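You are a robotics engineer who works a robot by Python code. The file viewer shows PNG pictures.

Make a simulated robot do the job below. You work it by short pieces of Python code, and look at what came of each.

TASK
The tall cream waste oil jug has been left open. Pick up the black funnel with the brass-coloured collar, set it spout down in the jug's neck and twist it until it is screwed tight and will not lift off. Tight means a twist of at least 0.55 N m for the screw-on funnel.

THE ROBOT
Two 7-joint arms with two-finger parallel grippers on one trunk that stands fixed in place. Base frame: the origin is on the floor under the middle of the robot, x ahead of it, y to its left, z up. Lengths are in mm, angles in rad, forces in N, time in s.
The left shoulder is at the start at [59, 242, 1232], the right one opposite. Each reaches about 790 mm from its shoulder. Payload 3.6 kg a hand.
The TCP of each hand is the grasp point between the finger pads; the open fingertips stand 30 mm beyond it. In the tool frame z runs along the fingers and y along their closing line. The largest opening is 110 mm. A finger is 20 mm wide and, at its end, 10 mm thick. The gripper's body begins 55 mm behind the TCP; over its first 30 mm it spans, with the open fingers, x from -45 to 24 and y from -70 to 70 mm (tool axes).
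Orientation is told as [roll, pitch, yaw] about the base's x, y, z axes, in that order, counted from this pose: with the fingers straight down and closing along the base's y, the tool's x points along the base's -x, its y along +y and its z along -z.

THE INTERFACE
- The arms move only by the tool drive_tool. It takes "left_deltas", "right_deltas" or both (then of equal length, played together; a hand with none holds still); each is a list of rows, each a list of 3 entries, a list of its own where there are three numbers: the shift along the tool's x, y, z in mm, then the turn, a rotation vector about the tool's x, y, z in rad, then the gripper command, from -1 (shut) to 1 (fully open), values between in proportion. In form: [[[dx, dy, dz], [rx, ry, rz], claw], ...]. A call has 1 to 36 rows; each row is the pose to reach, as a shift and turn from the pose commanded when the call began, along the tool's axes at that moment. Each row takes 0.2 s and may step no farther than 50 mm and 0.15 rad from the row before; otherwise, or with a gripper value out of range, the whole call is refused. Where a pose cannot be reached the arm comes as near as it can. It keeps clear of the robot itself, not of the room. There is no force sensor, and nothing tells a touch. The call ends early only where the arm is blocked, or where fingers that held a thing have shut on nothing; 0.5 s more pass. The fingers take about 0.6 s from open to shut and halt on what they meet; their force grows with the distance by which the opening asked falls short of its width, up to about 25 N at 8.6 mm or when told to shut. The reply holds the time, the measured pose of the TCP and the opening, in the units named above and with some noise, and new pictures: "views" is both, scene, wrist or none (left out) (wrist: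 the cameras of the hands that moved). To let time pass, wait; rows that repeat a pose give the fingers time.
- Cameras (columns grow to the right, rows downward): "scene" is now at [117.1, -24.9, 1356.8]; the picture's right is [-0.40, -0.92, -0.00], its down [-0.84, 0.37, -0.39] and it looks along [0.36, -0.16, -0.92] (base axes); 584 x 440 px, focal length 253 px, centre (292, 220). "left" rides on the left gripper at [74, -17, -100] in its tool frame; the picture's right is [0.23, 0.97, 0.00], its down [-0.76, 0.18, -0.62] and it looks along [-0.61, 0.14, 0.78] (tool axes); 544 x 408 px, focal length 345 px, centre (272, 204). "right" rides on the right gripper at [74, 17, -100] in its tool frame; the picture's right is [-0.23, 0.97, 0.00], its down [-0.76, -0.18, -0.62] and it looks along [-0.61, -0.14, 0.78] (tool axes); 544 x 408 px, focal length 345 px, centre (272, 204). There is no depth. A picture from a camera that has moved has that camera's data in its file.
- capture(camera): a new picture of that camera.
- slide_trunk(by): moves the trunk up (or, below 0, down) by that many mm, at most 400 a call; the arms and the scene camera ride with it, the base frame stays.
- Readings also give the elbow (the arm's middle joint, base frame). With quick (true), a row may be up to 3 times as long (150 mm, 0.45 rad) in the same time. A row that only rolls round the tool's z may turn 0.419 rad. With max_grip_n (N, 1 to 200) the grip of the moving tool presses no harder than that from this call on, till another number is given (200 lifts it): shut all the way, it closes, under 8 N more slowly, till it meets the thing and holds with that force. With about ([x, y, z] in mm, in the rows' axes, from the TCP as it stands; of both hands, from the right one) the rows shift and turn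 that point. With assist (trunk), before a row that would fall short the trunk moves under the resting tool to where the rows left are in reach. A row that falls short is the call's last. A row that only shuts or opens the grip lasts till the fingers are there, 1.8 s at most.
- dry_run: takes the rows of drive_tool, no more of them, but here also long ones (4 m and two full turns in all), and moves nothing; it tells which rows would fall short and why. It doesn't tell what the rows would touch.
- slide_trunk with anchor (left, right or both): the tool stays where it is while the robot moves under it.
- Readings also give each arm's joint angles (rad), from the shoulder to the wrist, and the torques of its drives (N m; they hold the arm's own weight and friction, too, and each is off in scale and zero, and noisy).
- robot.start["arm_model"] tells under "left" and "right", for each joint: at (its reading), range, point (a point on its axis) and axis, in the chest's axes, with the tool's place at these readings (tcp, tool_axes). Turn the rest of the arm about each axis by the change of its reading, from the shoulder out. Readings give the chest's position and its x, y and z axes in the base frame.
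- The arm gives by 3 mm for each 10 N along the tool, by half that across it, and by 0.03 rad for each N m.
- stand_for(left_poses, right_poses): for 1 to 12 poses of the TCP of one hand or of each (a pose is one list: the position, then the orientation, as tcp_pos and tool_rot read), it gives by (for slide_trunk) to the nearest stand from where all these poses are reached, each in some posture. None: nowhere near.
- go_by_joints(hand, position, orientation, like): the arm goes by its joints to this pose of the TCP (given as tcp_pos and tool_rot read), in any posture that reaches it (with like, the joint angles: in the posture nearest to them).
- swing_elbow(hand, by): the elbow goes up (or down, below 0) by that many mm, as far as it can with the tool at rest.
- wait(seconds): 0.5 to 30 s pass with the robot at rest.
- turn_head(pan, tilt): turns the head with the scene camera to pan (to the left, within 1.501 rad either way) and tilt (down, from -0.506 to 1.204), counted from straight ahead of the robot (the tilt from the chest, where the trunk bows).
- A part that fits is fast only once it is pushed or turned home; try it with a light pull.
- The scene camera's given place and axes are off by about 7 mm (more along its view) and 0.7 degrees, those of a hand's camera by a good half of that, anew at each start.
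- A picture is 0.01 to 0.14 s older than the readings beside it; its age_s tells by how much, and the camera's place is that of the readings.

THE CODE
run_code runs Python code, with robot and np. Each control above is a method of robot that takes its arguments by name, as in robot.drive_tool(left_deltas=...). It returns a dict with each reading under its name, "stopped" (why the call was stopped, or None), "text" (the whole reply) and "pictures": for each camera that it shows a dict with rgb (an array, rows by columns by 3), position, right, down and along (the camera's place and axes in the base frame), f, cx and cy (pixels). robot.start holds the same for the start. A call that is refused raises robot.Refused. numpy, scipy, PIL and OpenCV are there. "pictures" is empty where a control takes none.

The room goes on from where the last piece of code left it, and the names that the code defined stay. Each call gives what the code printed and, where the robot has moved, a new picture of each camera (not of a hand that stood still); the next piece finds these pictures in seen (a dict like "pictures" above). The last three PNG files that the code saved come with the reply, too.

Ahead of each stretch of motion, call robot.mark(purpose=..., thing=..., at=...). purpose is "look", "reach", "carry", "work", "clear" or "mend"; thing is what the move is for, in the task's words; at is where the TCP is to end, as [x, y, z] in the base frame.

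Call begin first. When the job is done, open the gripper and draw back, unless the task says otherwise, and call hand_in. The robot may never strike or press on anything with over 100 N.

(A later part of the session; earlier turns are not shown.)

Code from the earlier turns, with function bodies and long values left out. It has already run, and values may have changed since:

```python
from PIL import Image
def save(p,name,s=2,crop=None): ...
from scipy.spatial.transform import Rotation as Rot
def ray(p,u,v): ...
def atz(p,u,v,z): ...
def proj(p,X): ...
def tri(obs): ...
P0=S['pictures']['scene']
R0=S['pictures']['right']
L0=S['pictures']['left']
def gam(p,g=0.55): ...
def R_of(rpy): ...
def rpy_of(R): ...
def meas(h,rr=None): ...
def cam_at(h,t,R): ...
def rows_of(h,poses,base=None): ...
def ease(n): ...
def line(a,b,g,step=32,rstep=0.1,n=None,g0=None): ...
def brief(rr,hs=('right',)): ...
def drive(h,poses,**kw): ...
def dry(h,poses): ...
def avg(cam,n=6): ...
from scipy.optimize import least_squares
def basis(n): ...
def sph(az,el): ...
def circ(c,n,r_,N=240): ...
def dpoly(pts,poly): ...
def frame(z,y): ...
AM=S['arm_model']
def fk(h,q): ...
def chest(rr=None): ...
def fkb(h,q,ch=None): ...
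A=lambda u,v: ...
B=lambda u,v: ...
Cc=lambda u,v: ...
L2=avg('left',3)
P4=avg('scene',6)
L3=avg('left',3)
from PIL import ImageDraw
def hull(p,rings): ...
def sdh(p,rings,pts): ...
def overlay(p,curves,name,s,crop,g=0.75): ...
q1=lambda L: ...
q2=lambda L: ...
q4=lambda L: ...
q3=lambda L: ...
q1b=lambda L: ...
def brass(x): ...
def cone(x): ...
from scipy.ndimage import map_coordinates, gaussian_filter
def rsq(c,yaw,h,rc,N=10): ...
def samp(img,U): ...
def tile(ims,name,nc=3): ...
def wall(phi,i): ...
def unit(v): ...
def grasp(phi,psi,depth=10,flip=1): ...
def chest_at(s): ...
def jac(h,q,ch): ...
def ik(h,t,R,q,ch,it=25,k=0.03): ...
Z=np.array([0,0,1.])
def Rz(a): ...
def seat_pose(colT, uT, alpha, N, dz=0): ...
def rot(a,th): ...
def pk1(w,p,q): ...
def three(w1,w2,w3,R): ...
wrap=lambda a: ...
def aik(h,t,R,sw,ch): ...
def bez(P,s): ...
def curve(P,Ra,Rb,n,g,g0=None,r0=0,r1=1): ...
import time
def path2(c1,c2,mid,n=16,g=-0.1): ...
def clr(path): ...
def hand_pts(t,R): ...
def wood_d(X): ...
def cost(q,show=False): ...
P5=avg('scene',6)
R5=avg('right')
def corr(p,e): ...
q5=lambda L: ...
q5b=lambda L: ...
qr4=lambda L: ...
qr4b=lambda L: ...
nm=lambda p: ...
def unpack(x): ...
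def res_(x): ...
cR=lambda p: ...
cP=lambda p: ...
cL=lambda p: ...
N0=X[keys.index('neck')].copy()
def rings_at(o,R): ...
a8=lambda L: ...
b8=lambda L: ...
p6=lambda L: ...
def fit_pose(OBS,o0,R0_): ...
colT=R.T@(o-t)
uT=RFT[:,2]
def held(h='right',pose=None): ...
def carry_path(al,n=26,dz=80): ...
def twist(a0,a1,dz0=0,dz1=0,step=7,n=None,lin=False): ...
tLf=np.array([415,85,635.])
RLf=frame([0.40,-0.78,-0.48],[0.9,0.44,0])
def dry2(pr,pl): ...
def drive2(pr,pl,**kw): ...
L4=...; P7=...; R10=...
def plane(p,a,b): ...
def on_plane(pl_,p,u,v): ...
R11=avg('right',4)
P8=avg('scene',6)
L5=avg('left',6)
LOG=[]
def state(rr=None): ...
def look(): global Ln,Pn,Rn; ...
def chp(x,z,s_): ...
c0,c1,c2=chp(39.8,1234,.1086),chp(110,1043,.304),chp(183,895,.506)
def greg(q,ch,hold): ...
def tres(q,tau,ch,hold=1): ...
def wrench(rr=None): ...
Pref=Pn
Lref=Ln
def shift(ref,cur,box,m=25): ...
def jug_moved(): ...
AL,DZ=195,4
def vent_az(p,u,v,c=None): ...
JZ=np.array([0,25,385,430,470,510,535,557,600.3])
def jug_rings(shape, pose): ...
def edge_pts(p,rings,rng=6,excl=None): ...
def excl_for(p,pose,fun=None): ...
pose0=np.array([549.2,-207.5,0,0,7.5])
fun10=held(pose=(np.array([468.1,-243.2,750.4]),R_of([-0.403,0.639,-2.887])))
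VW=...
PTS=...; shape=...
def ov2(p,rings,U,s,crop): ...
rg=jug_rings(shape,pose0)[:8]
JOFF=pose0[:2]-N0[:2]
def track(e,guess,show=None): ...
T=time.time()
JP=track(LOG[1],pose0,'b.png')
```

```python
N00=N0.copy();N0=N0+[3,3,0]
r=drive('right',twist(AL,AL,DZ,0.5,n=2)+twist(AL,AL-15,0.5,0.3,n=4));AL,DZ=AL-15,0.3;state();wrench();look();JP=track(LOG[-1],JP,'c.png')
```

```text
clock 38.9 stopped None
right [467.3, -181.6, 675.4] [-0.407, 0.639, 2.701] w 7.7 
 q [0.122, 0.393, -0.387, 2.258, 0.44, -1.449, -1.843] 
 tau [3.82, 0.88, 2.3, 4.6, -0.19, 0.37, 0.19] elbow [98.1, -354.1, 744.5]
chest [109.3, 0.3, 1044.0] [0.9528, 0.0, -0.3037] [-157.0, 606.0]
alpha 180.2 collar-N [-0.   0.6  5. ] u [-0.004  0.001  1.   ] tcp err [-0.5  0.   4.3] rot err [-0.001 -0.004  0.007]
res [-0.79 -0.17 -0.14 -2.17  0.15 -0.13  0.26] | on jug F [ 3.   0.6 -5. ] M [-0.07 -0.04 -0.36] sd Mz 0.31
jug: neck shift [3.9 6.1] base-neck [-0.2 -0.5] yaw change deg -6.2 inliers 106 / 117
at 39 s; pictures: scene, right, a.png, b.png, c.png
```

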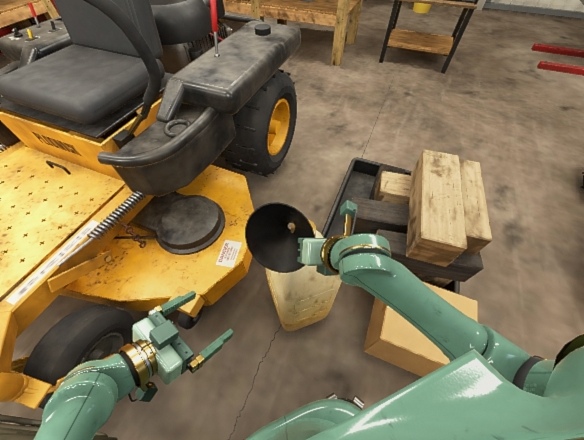

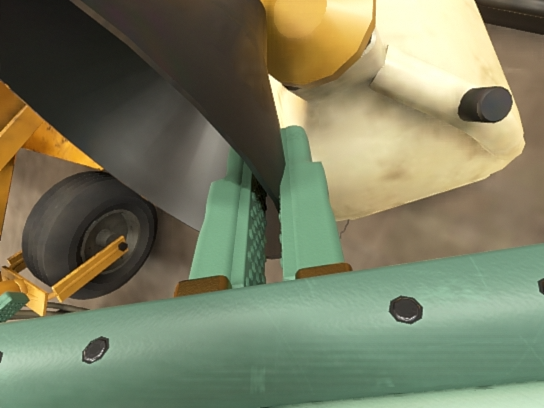

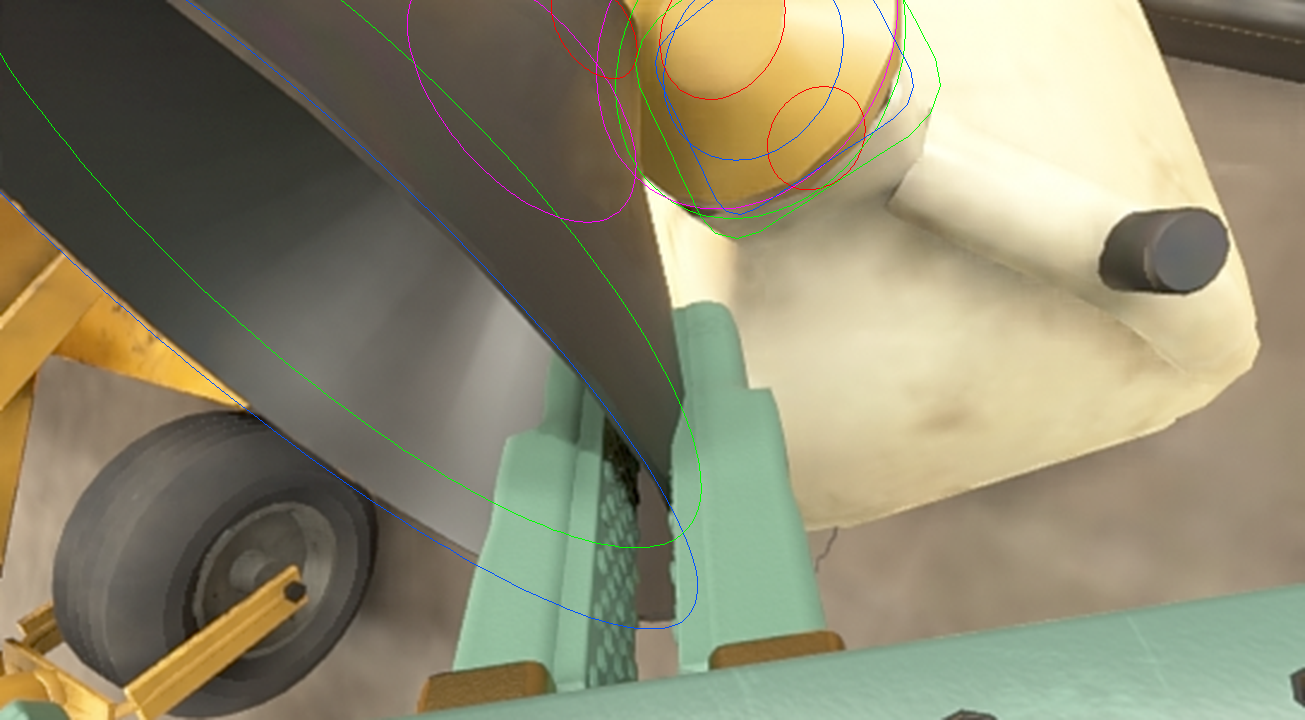

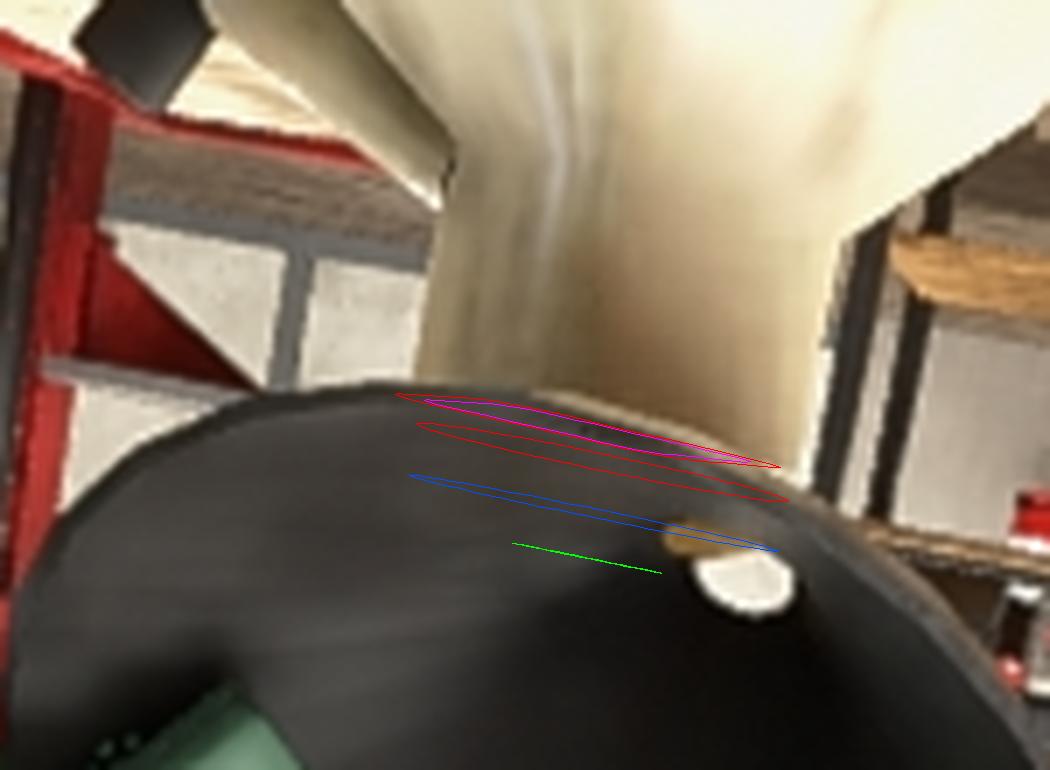

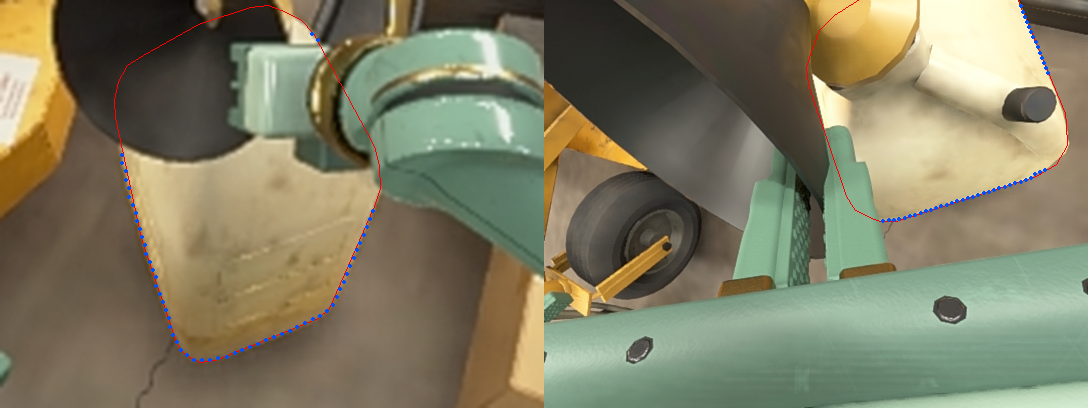

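```python
d_=dry('right',twist(AL,AL-115,DZ,-1,step=4,lin=True))
def step(da,dz,n=None):
    global AL,DZ,JP,r
    pa=twist(AL,AL-da,DZ,dz,n=n or int(np.ceil(da/4)))
    d_=robot.dry_run(right_deltas=rows_of('right',pa))
    if 'every row' not in d_['text']: print(d_['text']);return False
    r=drive('right',pa);AL,DZ=AL-da,dz;state();w=wrench();look();y0=JP[4];JP=track(LOG[-1],JP,'c.png')
    return r['stopped'] is None and abs(np.degrees((JP[4]-y0)/100))<2.5 and w[5]>-0.9
if 'every row' in d_['text']:
    for i in range(3):
        if not step(20,DZ-0.2): break
```

```text
every row is in reach
clock 40.3 stopped None
right [480.5, -154.5, 674.5] [-0.406, 0.639, 2.351] w 7.7 
 q [0.154, 0.08, -0.447, 2.159, 0.079, -1.63, -1.588] 
 tau [2.19, -1.63, 0.34, 4.47, 0.06, -0.01, 0.19] elbow [106.4, -255.9, 727.4]
chest [109.4, 0.3, 1044.0] [0.9528, -0.0002, -0.3037] [-157.0, 606.0]
alpha 160.2 collar-N [ 0.3 -0.1  4.1] u [-0.003  0.003  1.   ] tcp err [-0.2 -0.4  3.6] rot err [-0.003 -0.003  0.006]
res [-2.83  0.67 -0.06 -2.35  0.55 -0.36  0.26] | on jug F [-1.  -0.4 -5.7] M [-0.02 -0.33 -0.07] sd Mz 0.31
jug: neck shift [4.7 3.4] base-neck [0.9 2.4] yaw change deg -8.1 inliers 88 / 103
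clock 41.7 stopped None
right [502.4, -132.0, 674.7] [-0.407, 0.639, 1.994] w 7.7 
 q [0.276, -0.113, -0.503, 1.948, -0.148, -1.824, -1.211] 
 tau [4.14, -5.1, -0.9, 4.04, 0.62, 0.17, 0.15] elbow [143.4, -189.1, 730.5]
chest [109.3, 0.3, 1044.1] [0.9528, -0.0002, -0.3036] [-157.0, 606.0]
alpha 139.7 collar-N [0.2 0.4 4.3] u [-0.002  0.003  1.   ] tcp err [0.2 0.7 4. ] rot err [-0.003 -0.002 -0.001]
res [-2.41 -0.29 -0.24 -2.5   1.31  0.09  0.22] | on jug F [-0.   1.7 -5.7] M [-0.12  0.27 -0.3 ] sd Mz 0.33
jug: neck shift [4.  4.7] base-neck [5.8 1.4] yaw change deg -8.6 inliers 81 / 93
clock 43.6 stopped None
right [529.1, -118.4, 674.6] [-0.409, 0.637, 1.652] w 7.7 
 q [0.529, -0.122, -0.613, 1.669, 0.061, -2.218, -0.585] 
 tau [7.13, -5.12, 0.57, 4.83, 0.09, 0.34, 0.1] elbow [217.6, -186.0, 744.1]
chest [109.0, 0.4, 1044.4] [0.953, -0.0002, -0.3031] [-157.0, 606.0]
alpha 120.2 collar-N [0.1 1.6 4. ] u [-0.002  0.002  1.   ] tcp err [-0.7  1.6  4.1] rot err [-0.002 -0.002  0.007]
res [-2.05  0.49  0.26 -1.46  0.92  0.72  0.17] | on jug F [ 0.8 -0.3 -5.7] M [-0.05 -0.12  0.  ] sd Mz 0.35
jug: neck shift [3.6 4.7] base-neck [4.3 0.4] yaw change deg -8.3 inliers 89 / 99
at 44 s; pictures: scene, right, a.png, b.png, c.png
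```

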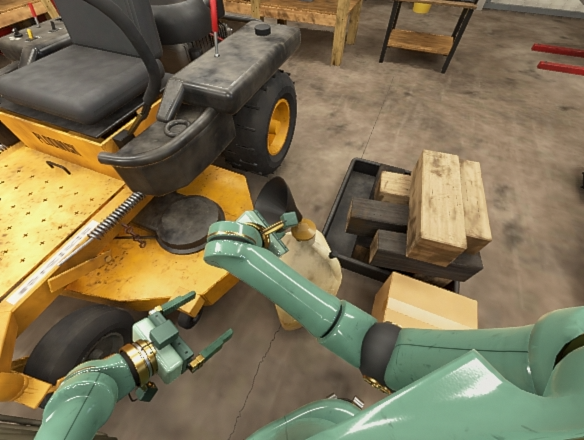

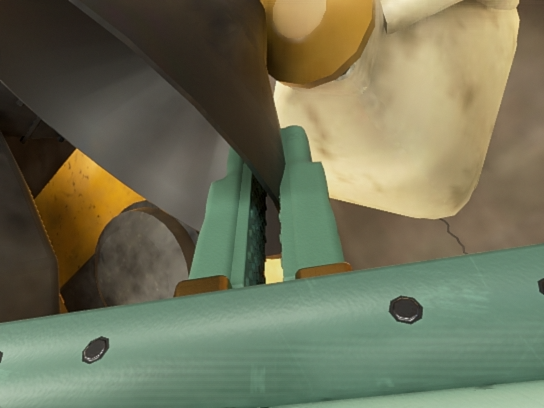

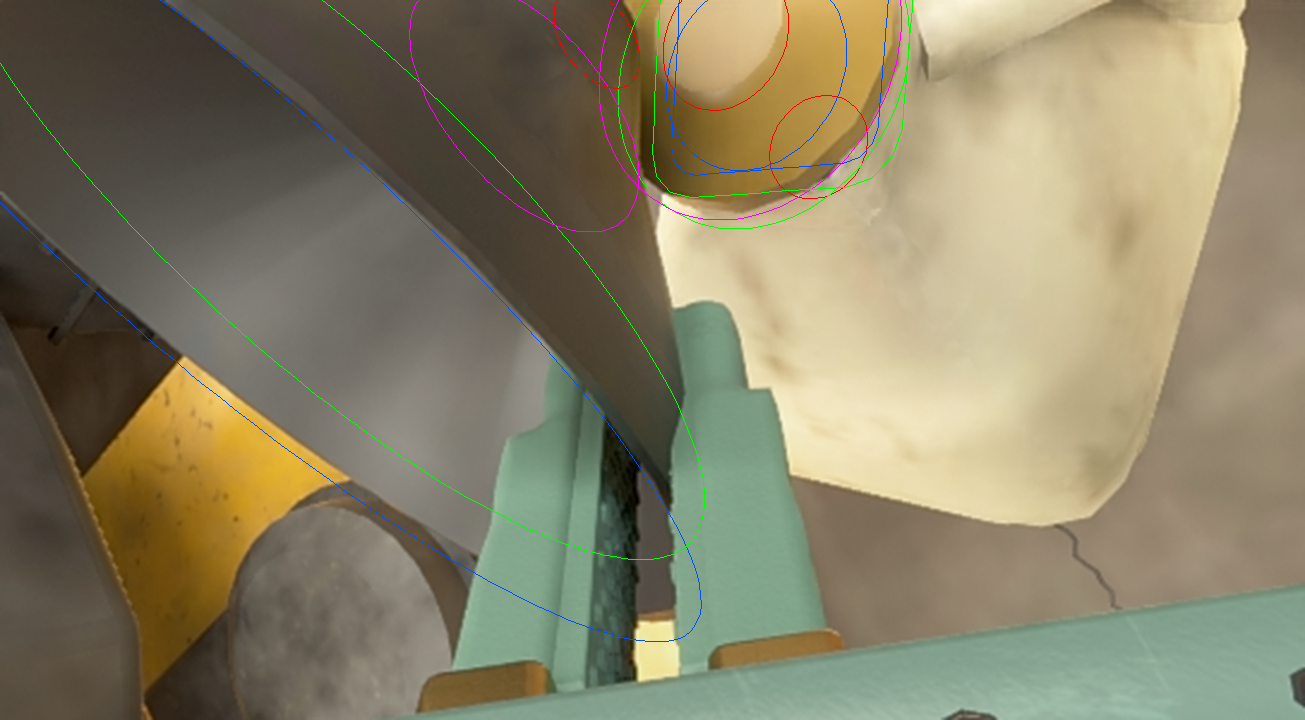

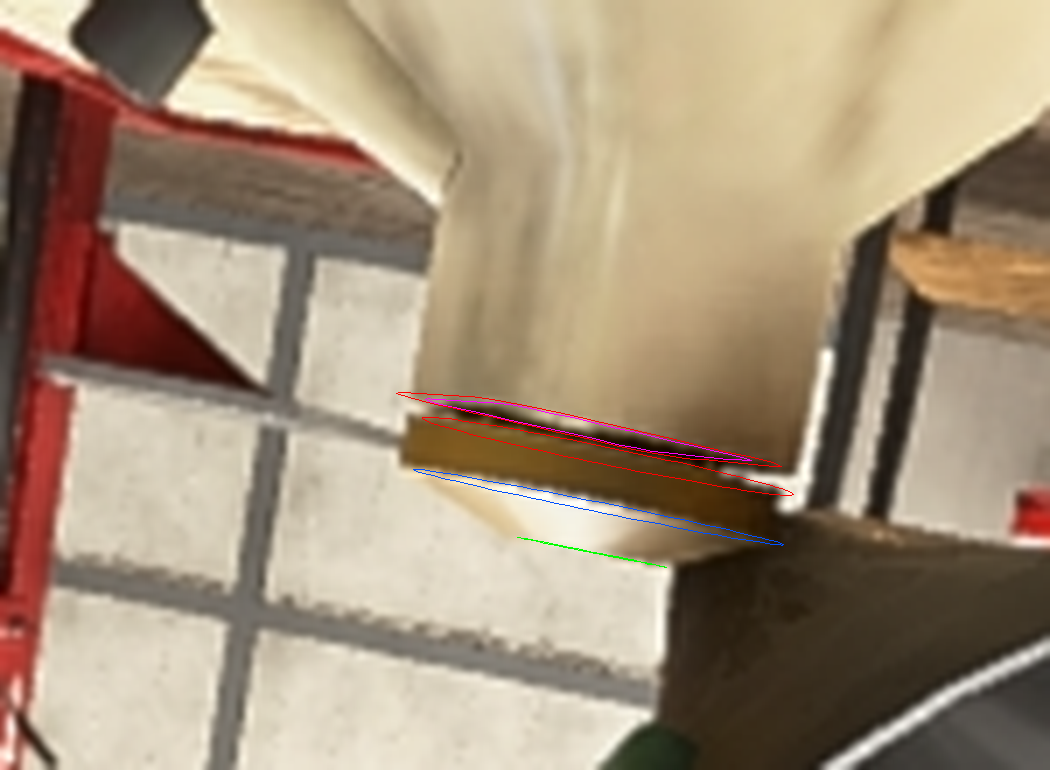

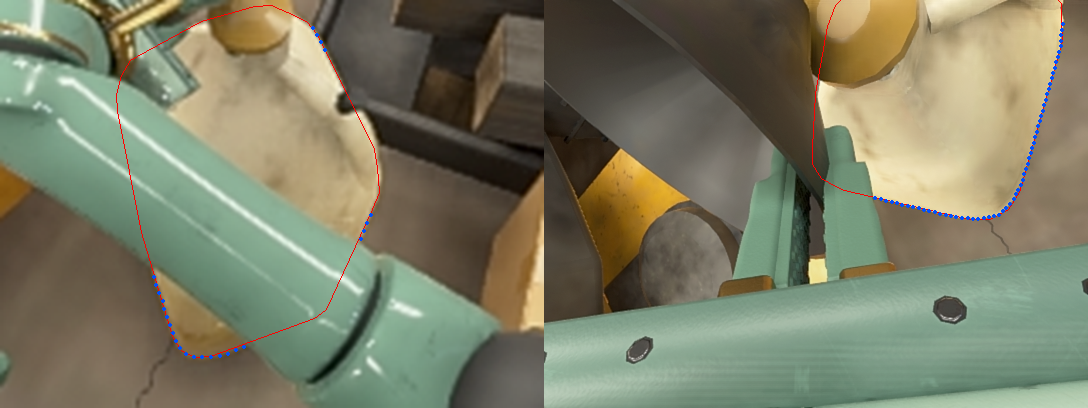

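```python
N0=N0+[1.5,0.5,0]
for da in(18,17,17):
    if not step(da,DZ-0.4): break
```

```text
clock 44.9 stopped None
right [558.4, -115.3, 674.4] [-0.406, 0.64, 1.336] w 7.7 
 q [0.686, -0.284, -0.468, 1.353, 0.024, -2.33, -0.293] 
 tau [8.14, -5.37, 0.93, 4.39, 0.04, 0.29, 0.08] elbow [261.6, -141.3, 772.2]
chest [109.4, 0.7, 1043.7] [0.9527, -0.0001, -0.304] [-157.0, 606.0]
alpha 102.0 collar-N [0.1 1.  4.1] u [0.001 0.005 1.   ] tcp err [-0.1  1.4  4.3] rot err [-0.005  0.001  0.003]
res [-3.13  1.27  1.49 -1.82  0.88  0.84  0.15] | on jug F [ 0.6 -2.3 -7.7] M [-0.11 -0.14  0.06] sd Mz 0.36
jug: neck shift [4.3 5.5] base-neck [-2.9  0.3] yaw change deg -8.7 inliers 84 / 96
clock 46.3 stopped None
right [583.0, -120.8, 674.4] [-0.408, 0.641, 1.038] w 7.7 
 q [0.895, -0.375, -0.291, 0.997, 0.042, -2.395, 0.017] 
 tau [10.12, -5.72, 0.33, 4.25, 0.2, 0.36, 0.12] elbow [311.5, -119.5, 814.0]
chest [109.3, 0.6, 1044.0] [0.9528, -0.0001, -0.3037] [-157.0, 606.0]
alpha 85.3 collar-N [-0.7  0.6  4.2] u [0.002 0.006 1.   ] tcp err [-0.8  1.1  4.7] rot err [-0.006  0.002  0.003]
res [-3.35  0.67  1.33 -1.81  1.01  1.05  0.19] | on jug F [-0.4 -1.  -7.4] M [-0.17 -0.06  0.  ] sd Mz 0.35
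jug: neck shift [3.9 5.4] base-neck [2.3 0. ] yaw change deg -8.5 inliers 95 / 104
clock 47.6 stopped None
right [606.8, -134.1, 673.9] [-0.408, 0.641, 0.747] w 7.7 
 q [1.236, -0.396, -0.07, 0.431, 0.045, -2.304, 0.323] 
 tau [12.56, -3.29, 0.46, 3.81, 0.17, 0.17, 0.15] elbow [376.2, -119.3, 889.7]
chest [109.4, 0.5, 1044.0] [0.9527, -0.0001, -0.3038] [-157.0, 606.0]
alpha 68.2 collar-N [ 0.7 -0.6  3.7] u [0.004 0.005 1.   ] tcp err [0.3 0.2 4.6] rot err [-0.005  0.004  0.009]
res [-3.41  1.19  1.28 -1.82  0.88  0.93  0.22] | on jug F [-1.5 -1.6 -6.7] M [-0.    0.05 -0.16] sd Mz 0.31
jug: neck shift [9.4 4.7] base-neck [-4.6 -0.1] yaw change deg -9.0 inliers 117 / 144
at 48 s; pictures: scene, right, a.png, b.png, c.png
```

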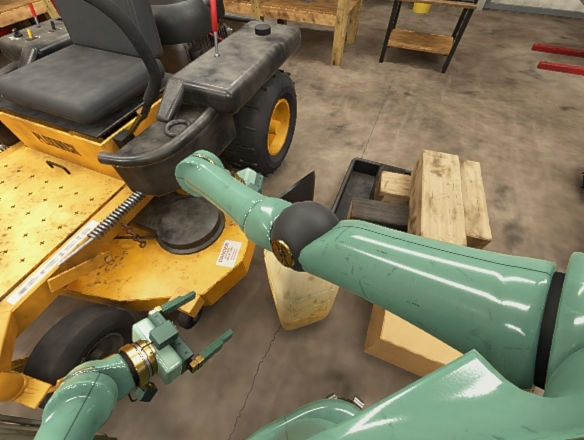

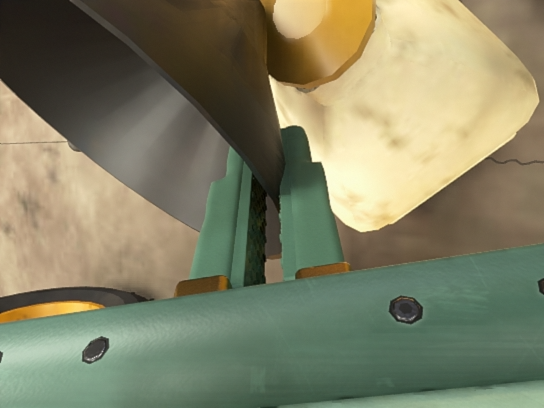

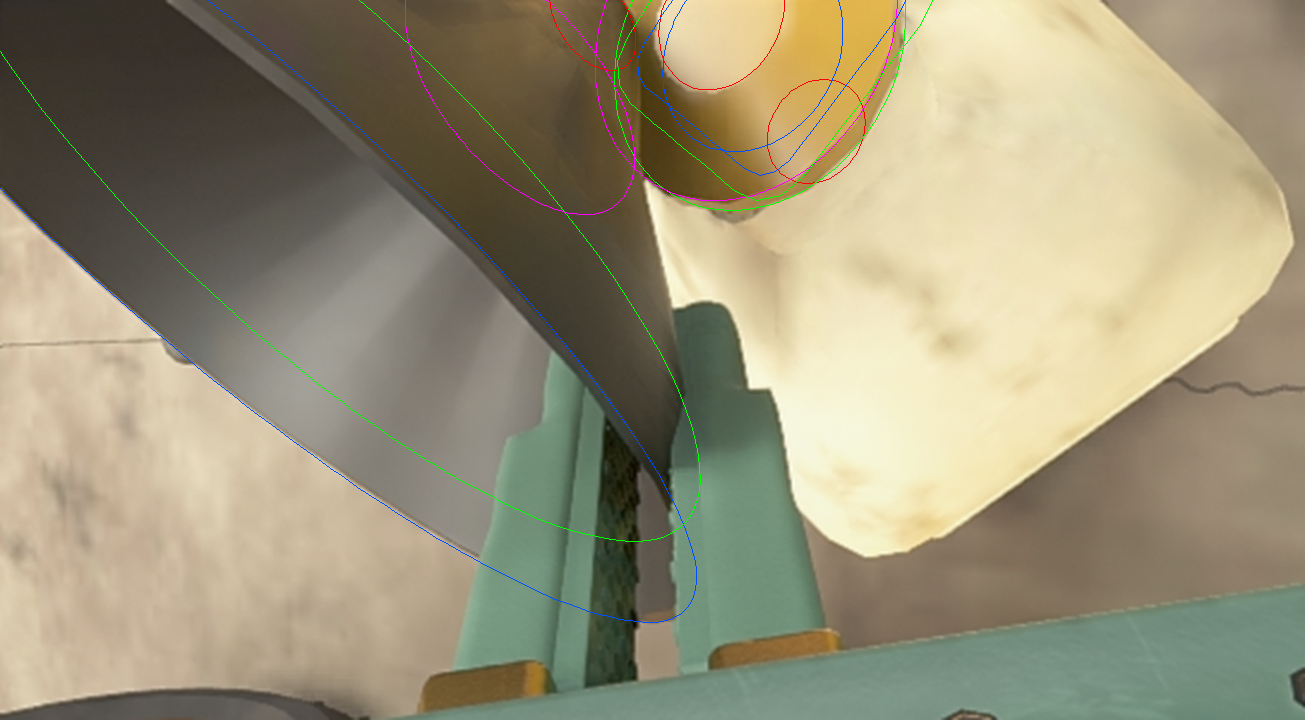

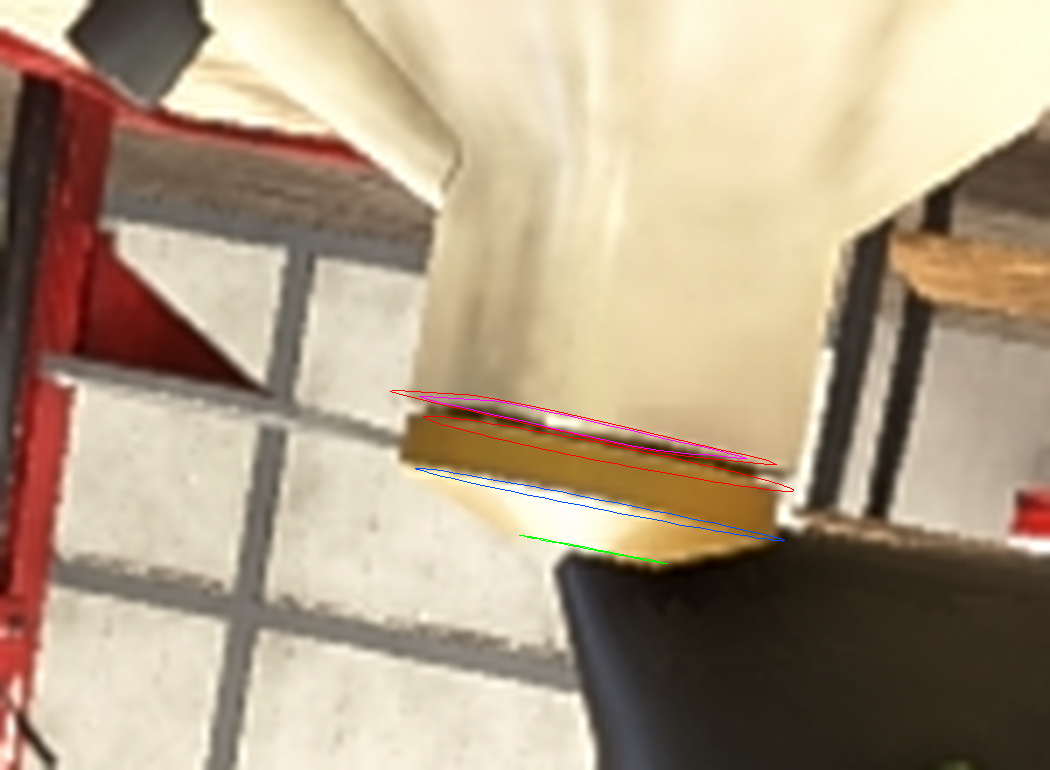

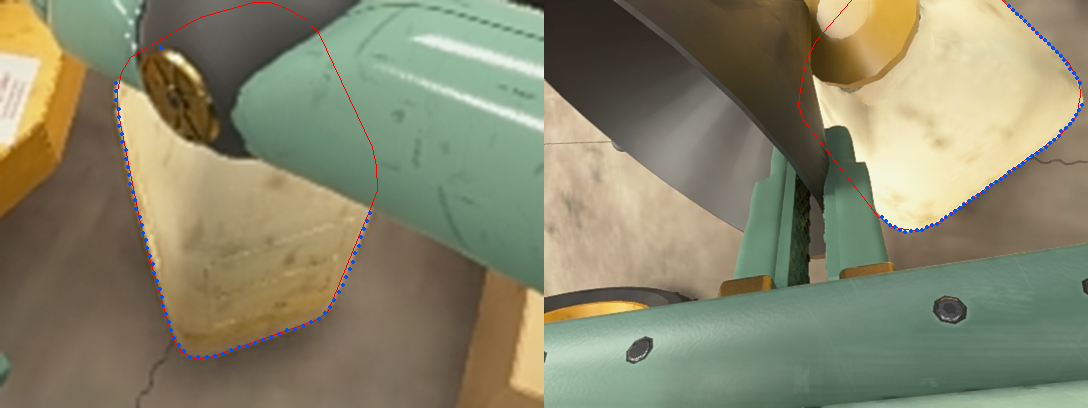

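```python
save(gam(L5,1.3),'a.png',5,(160,0,390,135))
save(gam(Ln,1.3),'b.png',5,(160,0,390,200))
tile([Image.fromarray(e['L']['rgb']).crop((205,105,285,145)).resize((800,400),Image.BICUBIC) for e in (LOG[0],LOG[1],LOG[5],LOG[6],LOG[7],LOG[8])],'c.png',2)
```

```text
at 48 s; pictures: a.png, b.png, c.png
```

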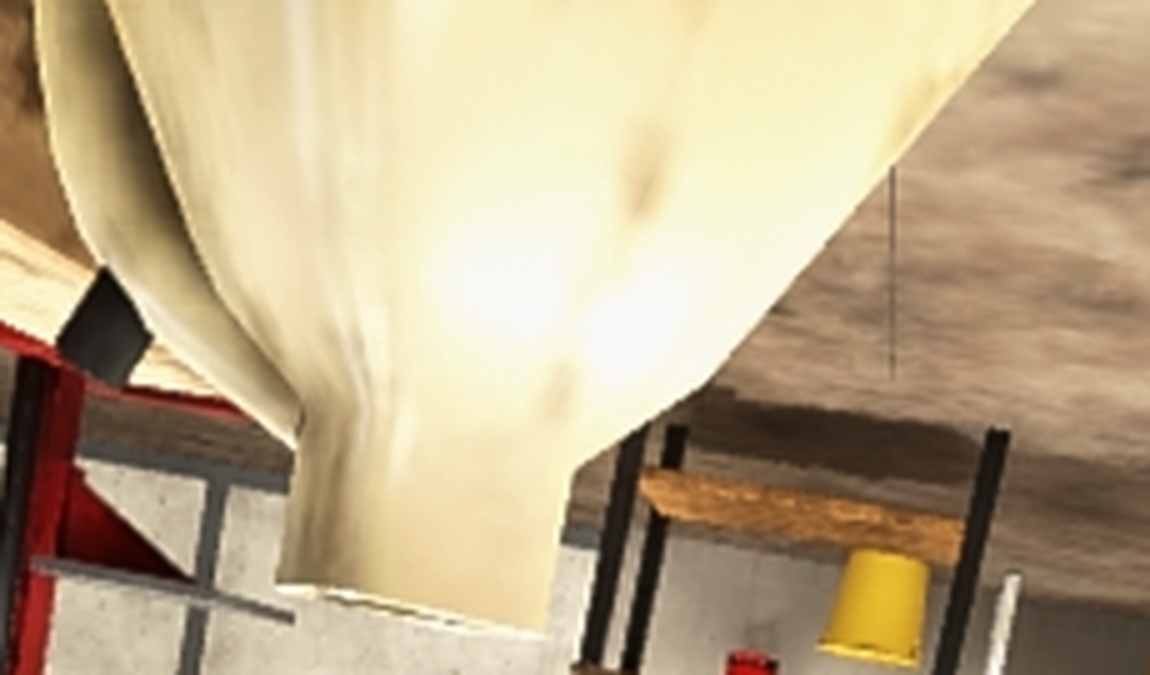

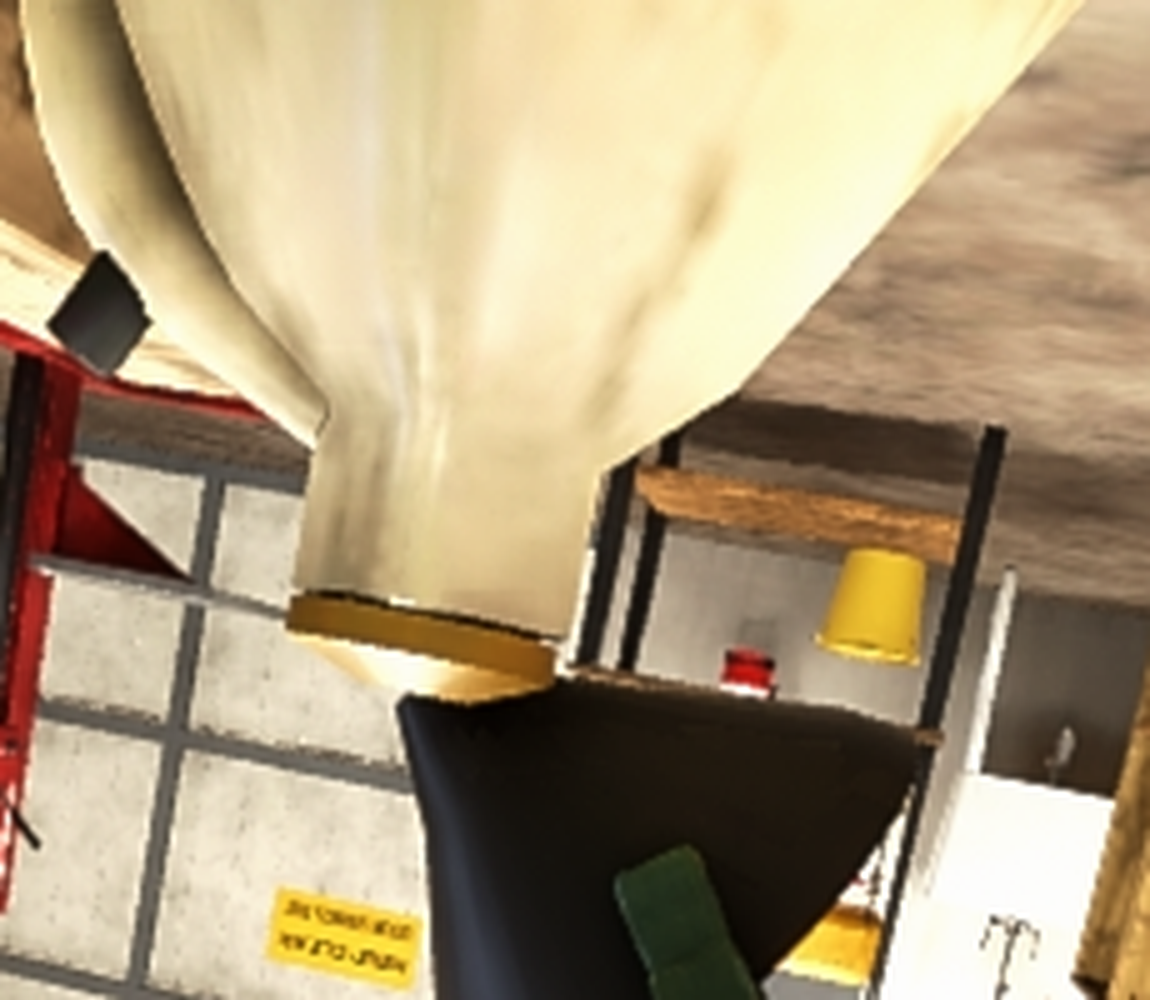

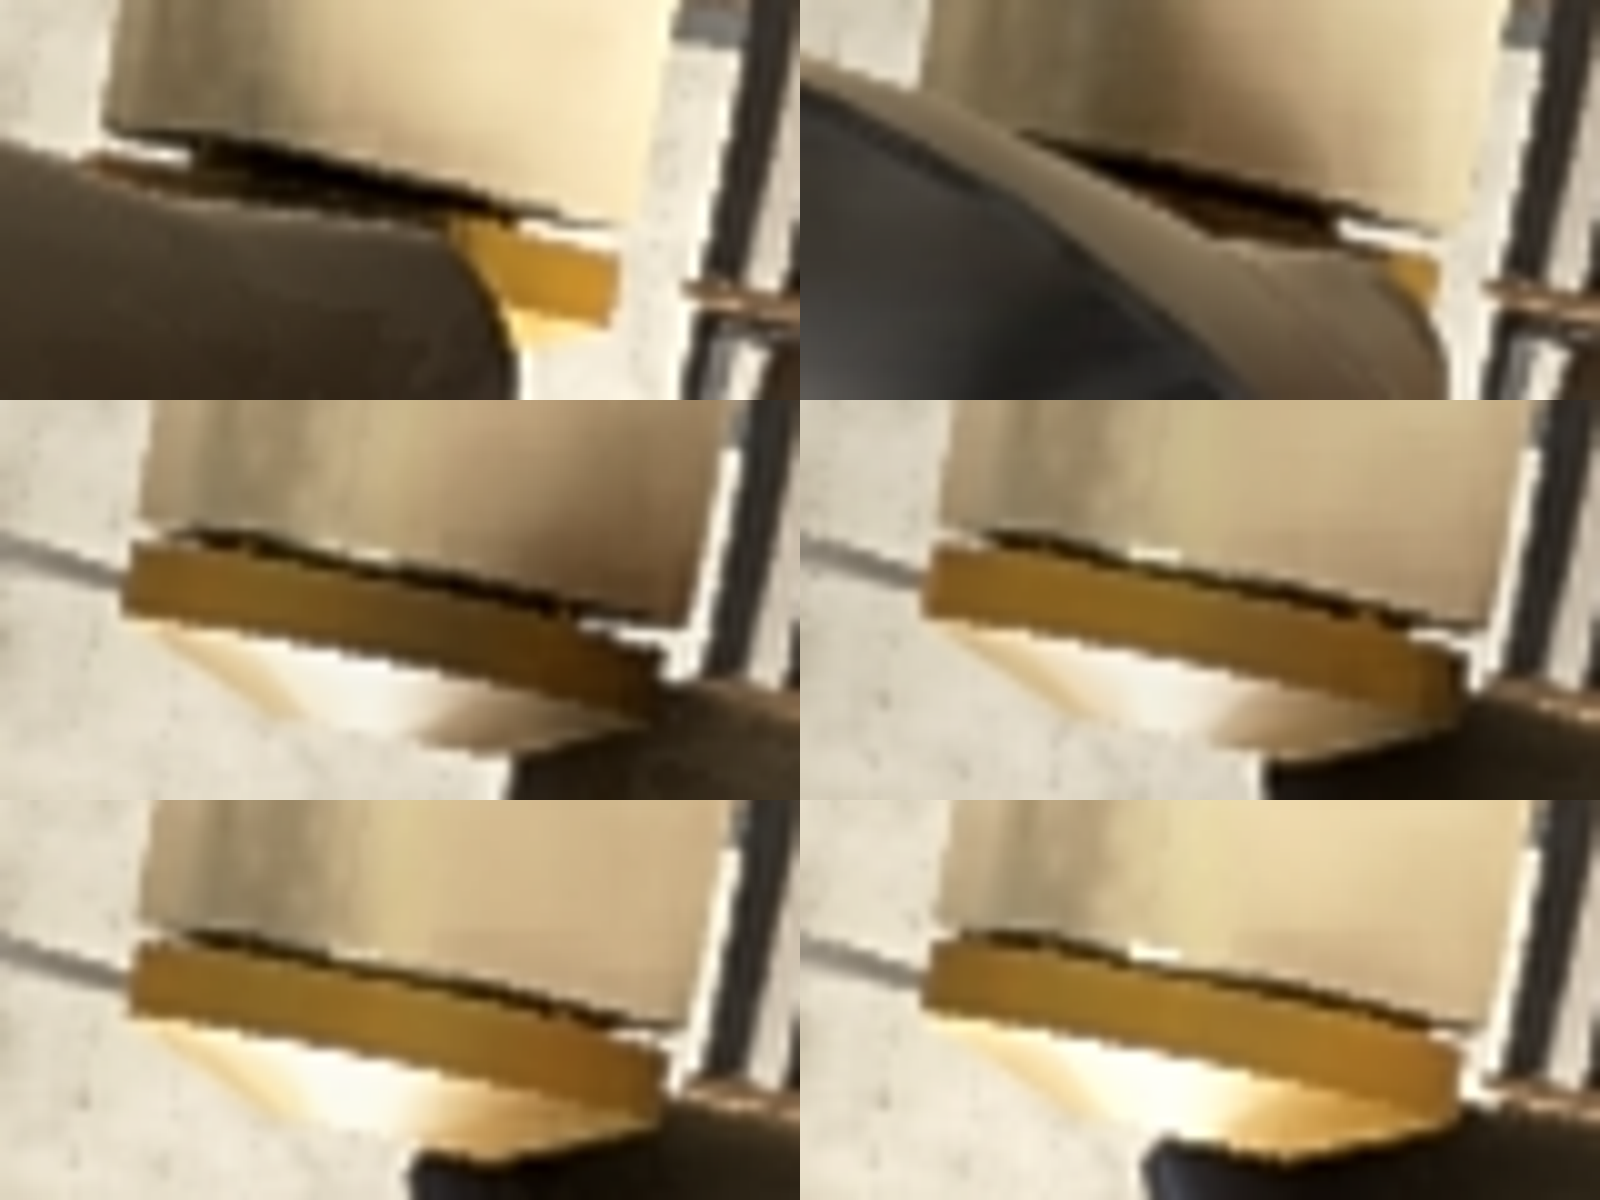

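```python
l5=lambda L:np.array(L)/5+[160,0]
def sec(c,yaw,z,h,k): return rsq([c[0],c[1],z],yaw,h,k*h,2)
def prof_fit(p,yaw,c0,top,base,kink,low):
    def f(x):
        c=c0+np.array([0.89,0.45])*x[0];k=x[7]
        A_=[sec(c,yaw,x[1],29,k),sec(c,yaw,x[2],29.2,k),sec(c,yaw,x[3],x[4],k),sec(c,yaw,430,x[5],k)]
        return np.r_[sdh(p,A_[:2],l5(top+base)),dpoly(l5(top),proj(p,A_[0])),dpoly(l5(base),proj(p,A_[1])),dpoly(l5(kink),proj(p,A_[2])),sdh(p,A_[2:],l5(kink+low)),x[6],(k-.38)*20]
    s=least_squares(f,[0,600,560,532,52,100,0,.38]);print(s.x.round(2),np.abs(s.fun).max().round(1));return s.x
xa=prof_fit(cL(L5),0.08,N00[:2],[(277,582),(545,635)],[(572,470),(303,410)],[(705,382),(222,298)],[(860,200),(1030,3),(108,3),(175,190)])
xn=prof_fit(cL(Ln),0.08-np.radians(8.7),N0[:2],[(295,585),(568,640)],[(601,471),(328,408)],[(742,387),(240,297)],[(900,205),(1082,3),(118,3),(188,190)])
print(N0,N00)
save(gam(P8,.8),'a.png',8,(100,280,250,415))
save(gam(P7,.8),'b.png',8,(320,135,450,250))
```

```text
[ -3.56 600.74 559.71 534.15  52.36 102.41   0.     0.41] 1.0
[ -1.41 601.11 559.31 534.43  51.89 103.19   0.     0.4 ] 1.0
[ 553.673 -204.01   600.3  ] [ 549.173 -207.51   600.3  ]
at 48 s; pictures: a.png, b.png
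```

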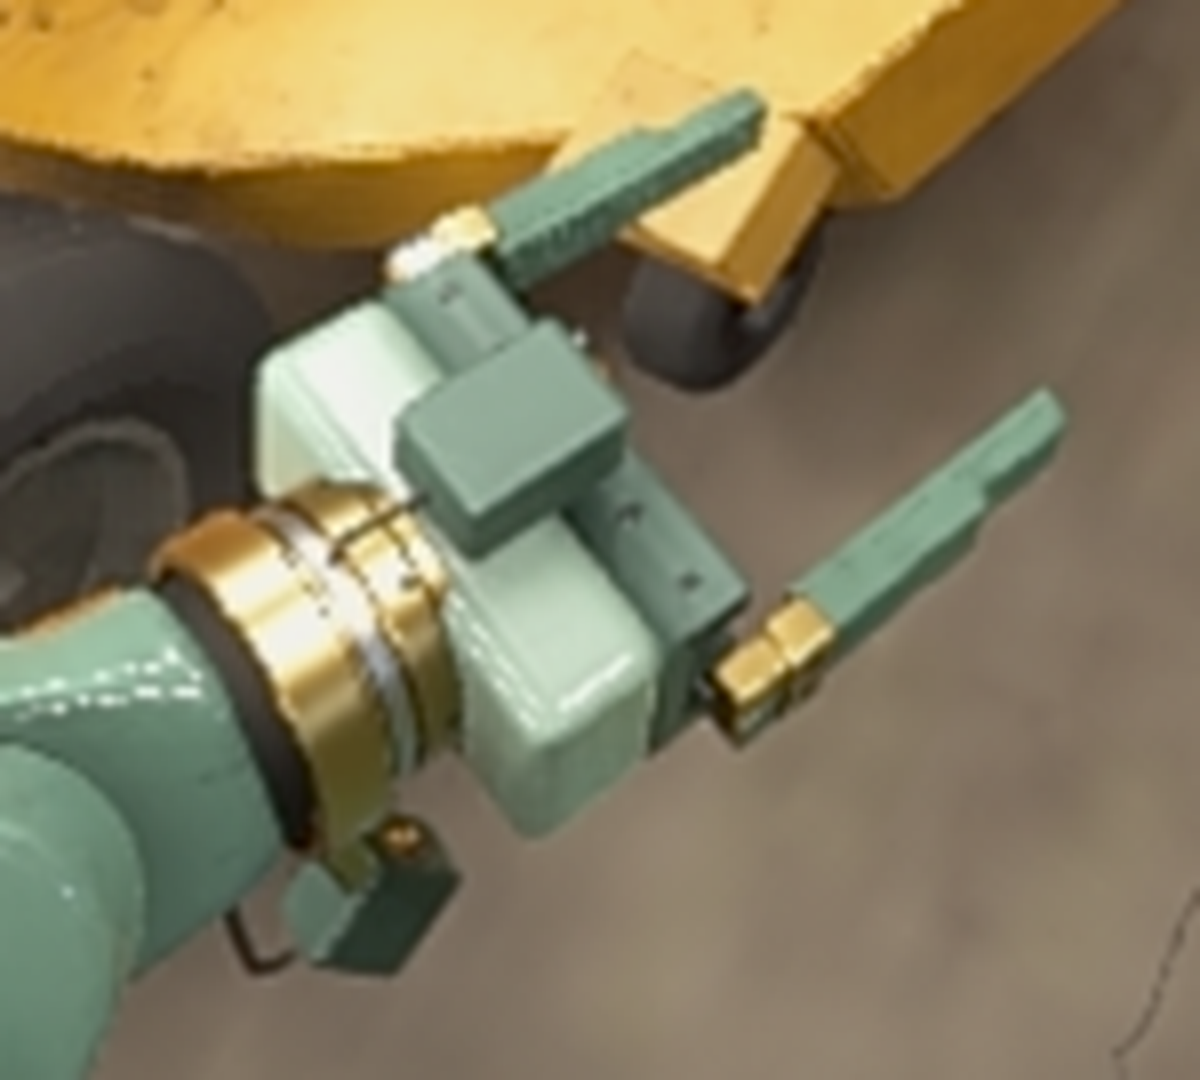

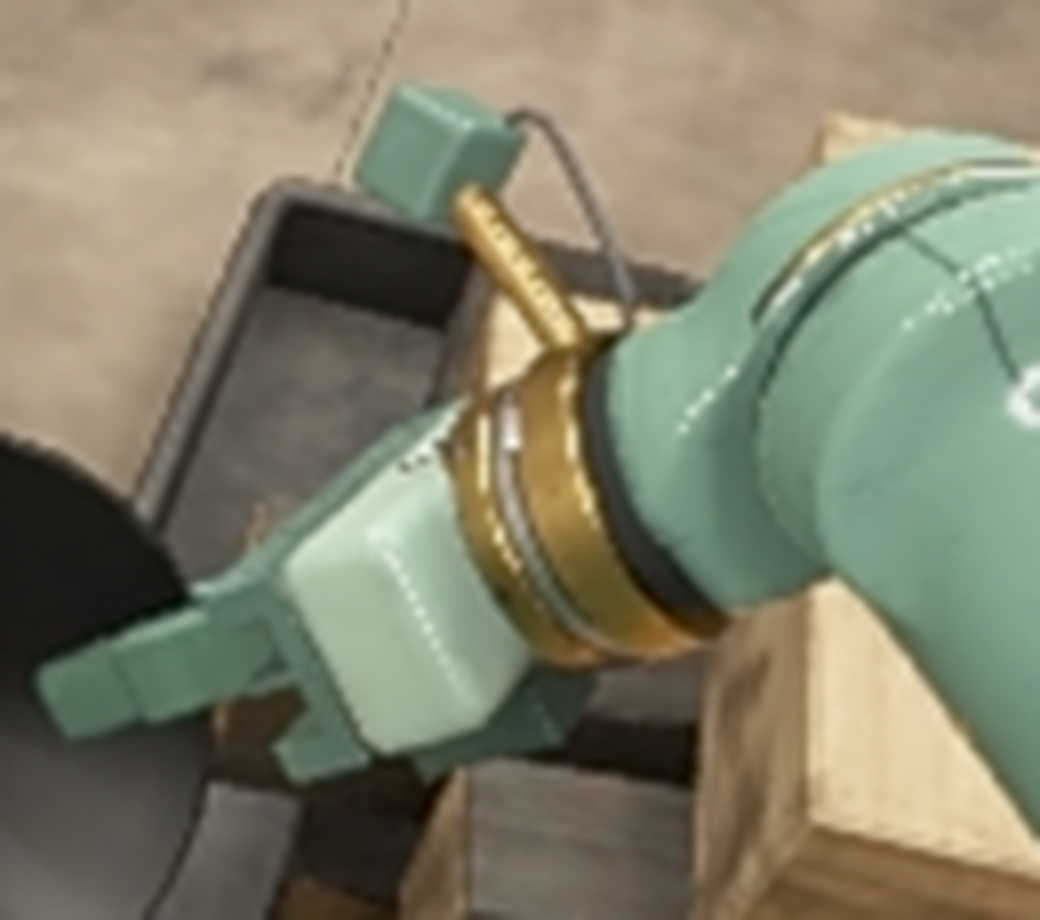

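```python
def sim(h,q,poses,ch,w,k=0.,sub=2,trace=False):
    rg=np.array(AM[h]['range']);q=np.array(q,float);Wi=np.diag(1/np.array(w));out=[]
    tp,Rp=fkb(h,q,ch)[:2]
    for t,R,*_ in poses:
        rv=Rot.from_matrix(R@Rp.T).as_rotvec()
        for j in range(1,sub+1):
            tt=tp+(t-tp)*j/sub;RR=Rot.from_rotvec(rv*j/sub).as_matrix()@Rp
            t1,R1_,p,J=jac(h,q,ch);e=np.r_[(tt-t1)/1000,Rot.from_matrix(RR@R1_.T).as_rotvec()]
            q=np.clip(q+Wi@J.T@np.linalg.solve(J@Wi@J.T+1e-5*np.eye(6),e),rg[:,0],rg[:,1])
        tp,Rp=t,R;out.append(q.copy())
    return out if trace else q
Lq0=[0.319,-0.105,-0.817,1.768,0.813,-2.358,1.681];Lq1=[0.67,0.906,-1.283,2.004,0.419,-0.225,0.319]
t1,R1_=seat_pose(colT,uT,np.radians(220),N00,79);t0=np.array([257.8,-646.2,565.7])
EX=[('left',Lq0,line((np.array([348.4,-18.8,591.7]),R_of([0,0,0])),(tLf,RLf),1,n=18),Lq1),
('right',[0.134,0.963,0.304,0.602,2.054,-1.84,-1.147],curve([t0,t0+[0,60,140],t1+[-60,-90,35],t1],R_of([0.356,-0.363,0.559]),R1_,30,-1,None,0.03,0.98),[0.208,0.522,0.101,2.251,1.55,-1.754,-2.618])]
als=[220,195,180,160,140,120,102]
for i in range(6): EX.append(('right',LOG[i]['right_joint angles'],twist(als[i],als[i+1],4,4,n=6),LOG[i+1]['right_joint angles']))
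for w in([1]*7,[2,2,2,2,1,1,1],[1,1,1,1,2,2,2]):
    print(w)
    for h,qa,pa,qb in EX: print('  ',(sim(h,qa,pa,c1,w)-qb).round(2))
```

```text
[1, 1, 1, 1, 1, 1, 1]
   [ 0.01 -0.   -0.01 -0.01  0.    0.01 -0.  ]
   [ 0.01  0.01 -0.01 -0.01 -0.    0.01  0.  ]
   [ 0.02 -0.01 -0.01 -0.01 -0.   -0.02  0.01]
   [ 0.01 -0.   -0.   -0.    0.   -0.01  0.01]
   [ 0.   -0.01  0.01 -0.    0.   -0.01 -0.  ]
   [-0.03 -0.07  0.06  0.   -0.07  0.08 -0.1 ]
   [-0.11 -0.22  0.22 -0.   -0.4   0.29 -0.34]
   [-0.01 -0.03  0.04  0.01 -0.07  0.04 -0.05]
[2, 2, 2, 2, 1, 1, 1]
   [-0.13 -0.04  0.17 -0.01  0.36 -0.06 -0.4 ]
   [-0.    0.19 -0.11 -0.01 -0.03  0.23  0.01]
   [ 0.06  0.05 -0.08 -0.01 -0.02  0.01  0.09]
   [ 0.03  0.04 -0.04 -0.    0.   -0.01  0.06]
   [ 0.03  0.03 -0.03 -0.    0.03 -0.03  0.06]
   [-0.02 -0.04  0.04  0.   -0.04  0.04 -0.06]
   [-0.1  -0.19  0.2  -0.   -0.36  0.26 -0.31]
   [-0.   -0.01  0.02  0.01 -0.02  0.01 -0.02]
[1, 1, 1, 1, 2, 2, 2]
   [ 0.09  0.01 -0.11 -0.01 -0.26  0.02  0.29]
   [ 0.03 -0.16  0.08 -0.01  0.03 -0.2  -0.  ]
   [-0.01 -0.09  0.05 -0.01  0.02 -0.06 -0.07]
   [-0.01 -0.05  0.04 -0.   -0.   -0.01 -0.05]
   [-0.02 -0.06  0.04 -0.   -0.02  0.02 -0.06]
   [-0.05 -0.1   0.08  0.   -0.1   0.1  -0.14]
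   [-0.12 -0.24  0.24 -0.   -0.43  0.31 -0.36]
   [-0.02 -0.04  0.05  0.01 -0.1   0.06 -0.07]
at 48 s; pictures: none, as the robot has not moved
```

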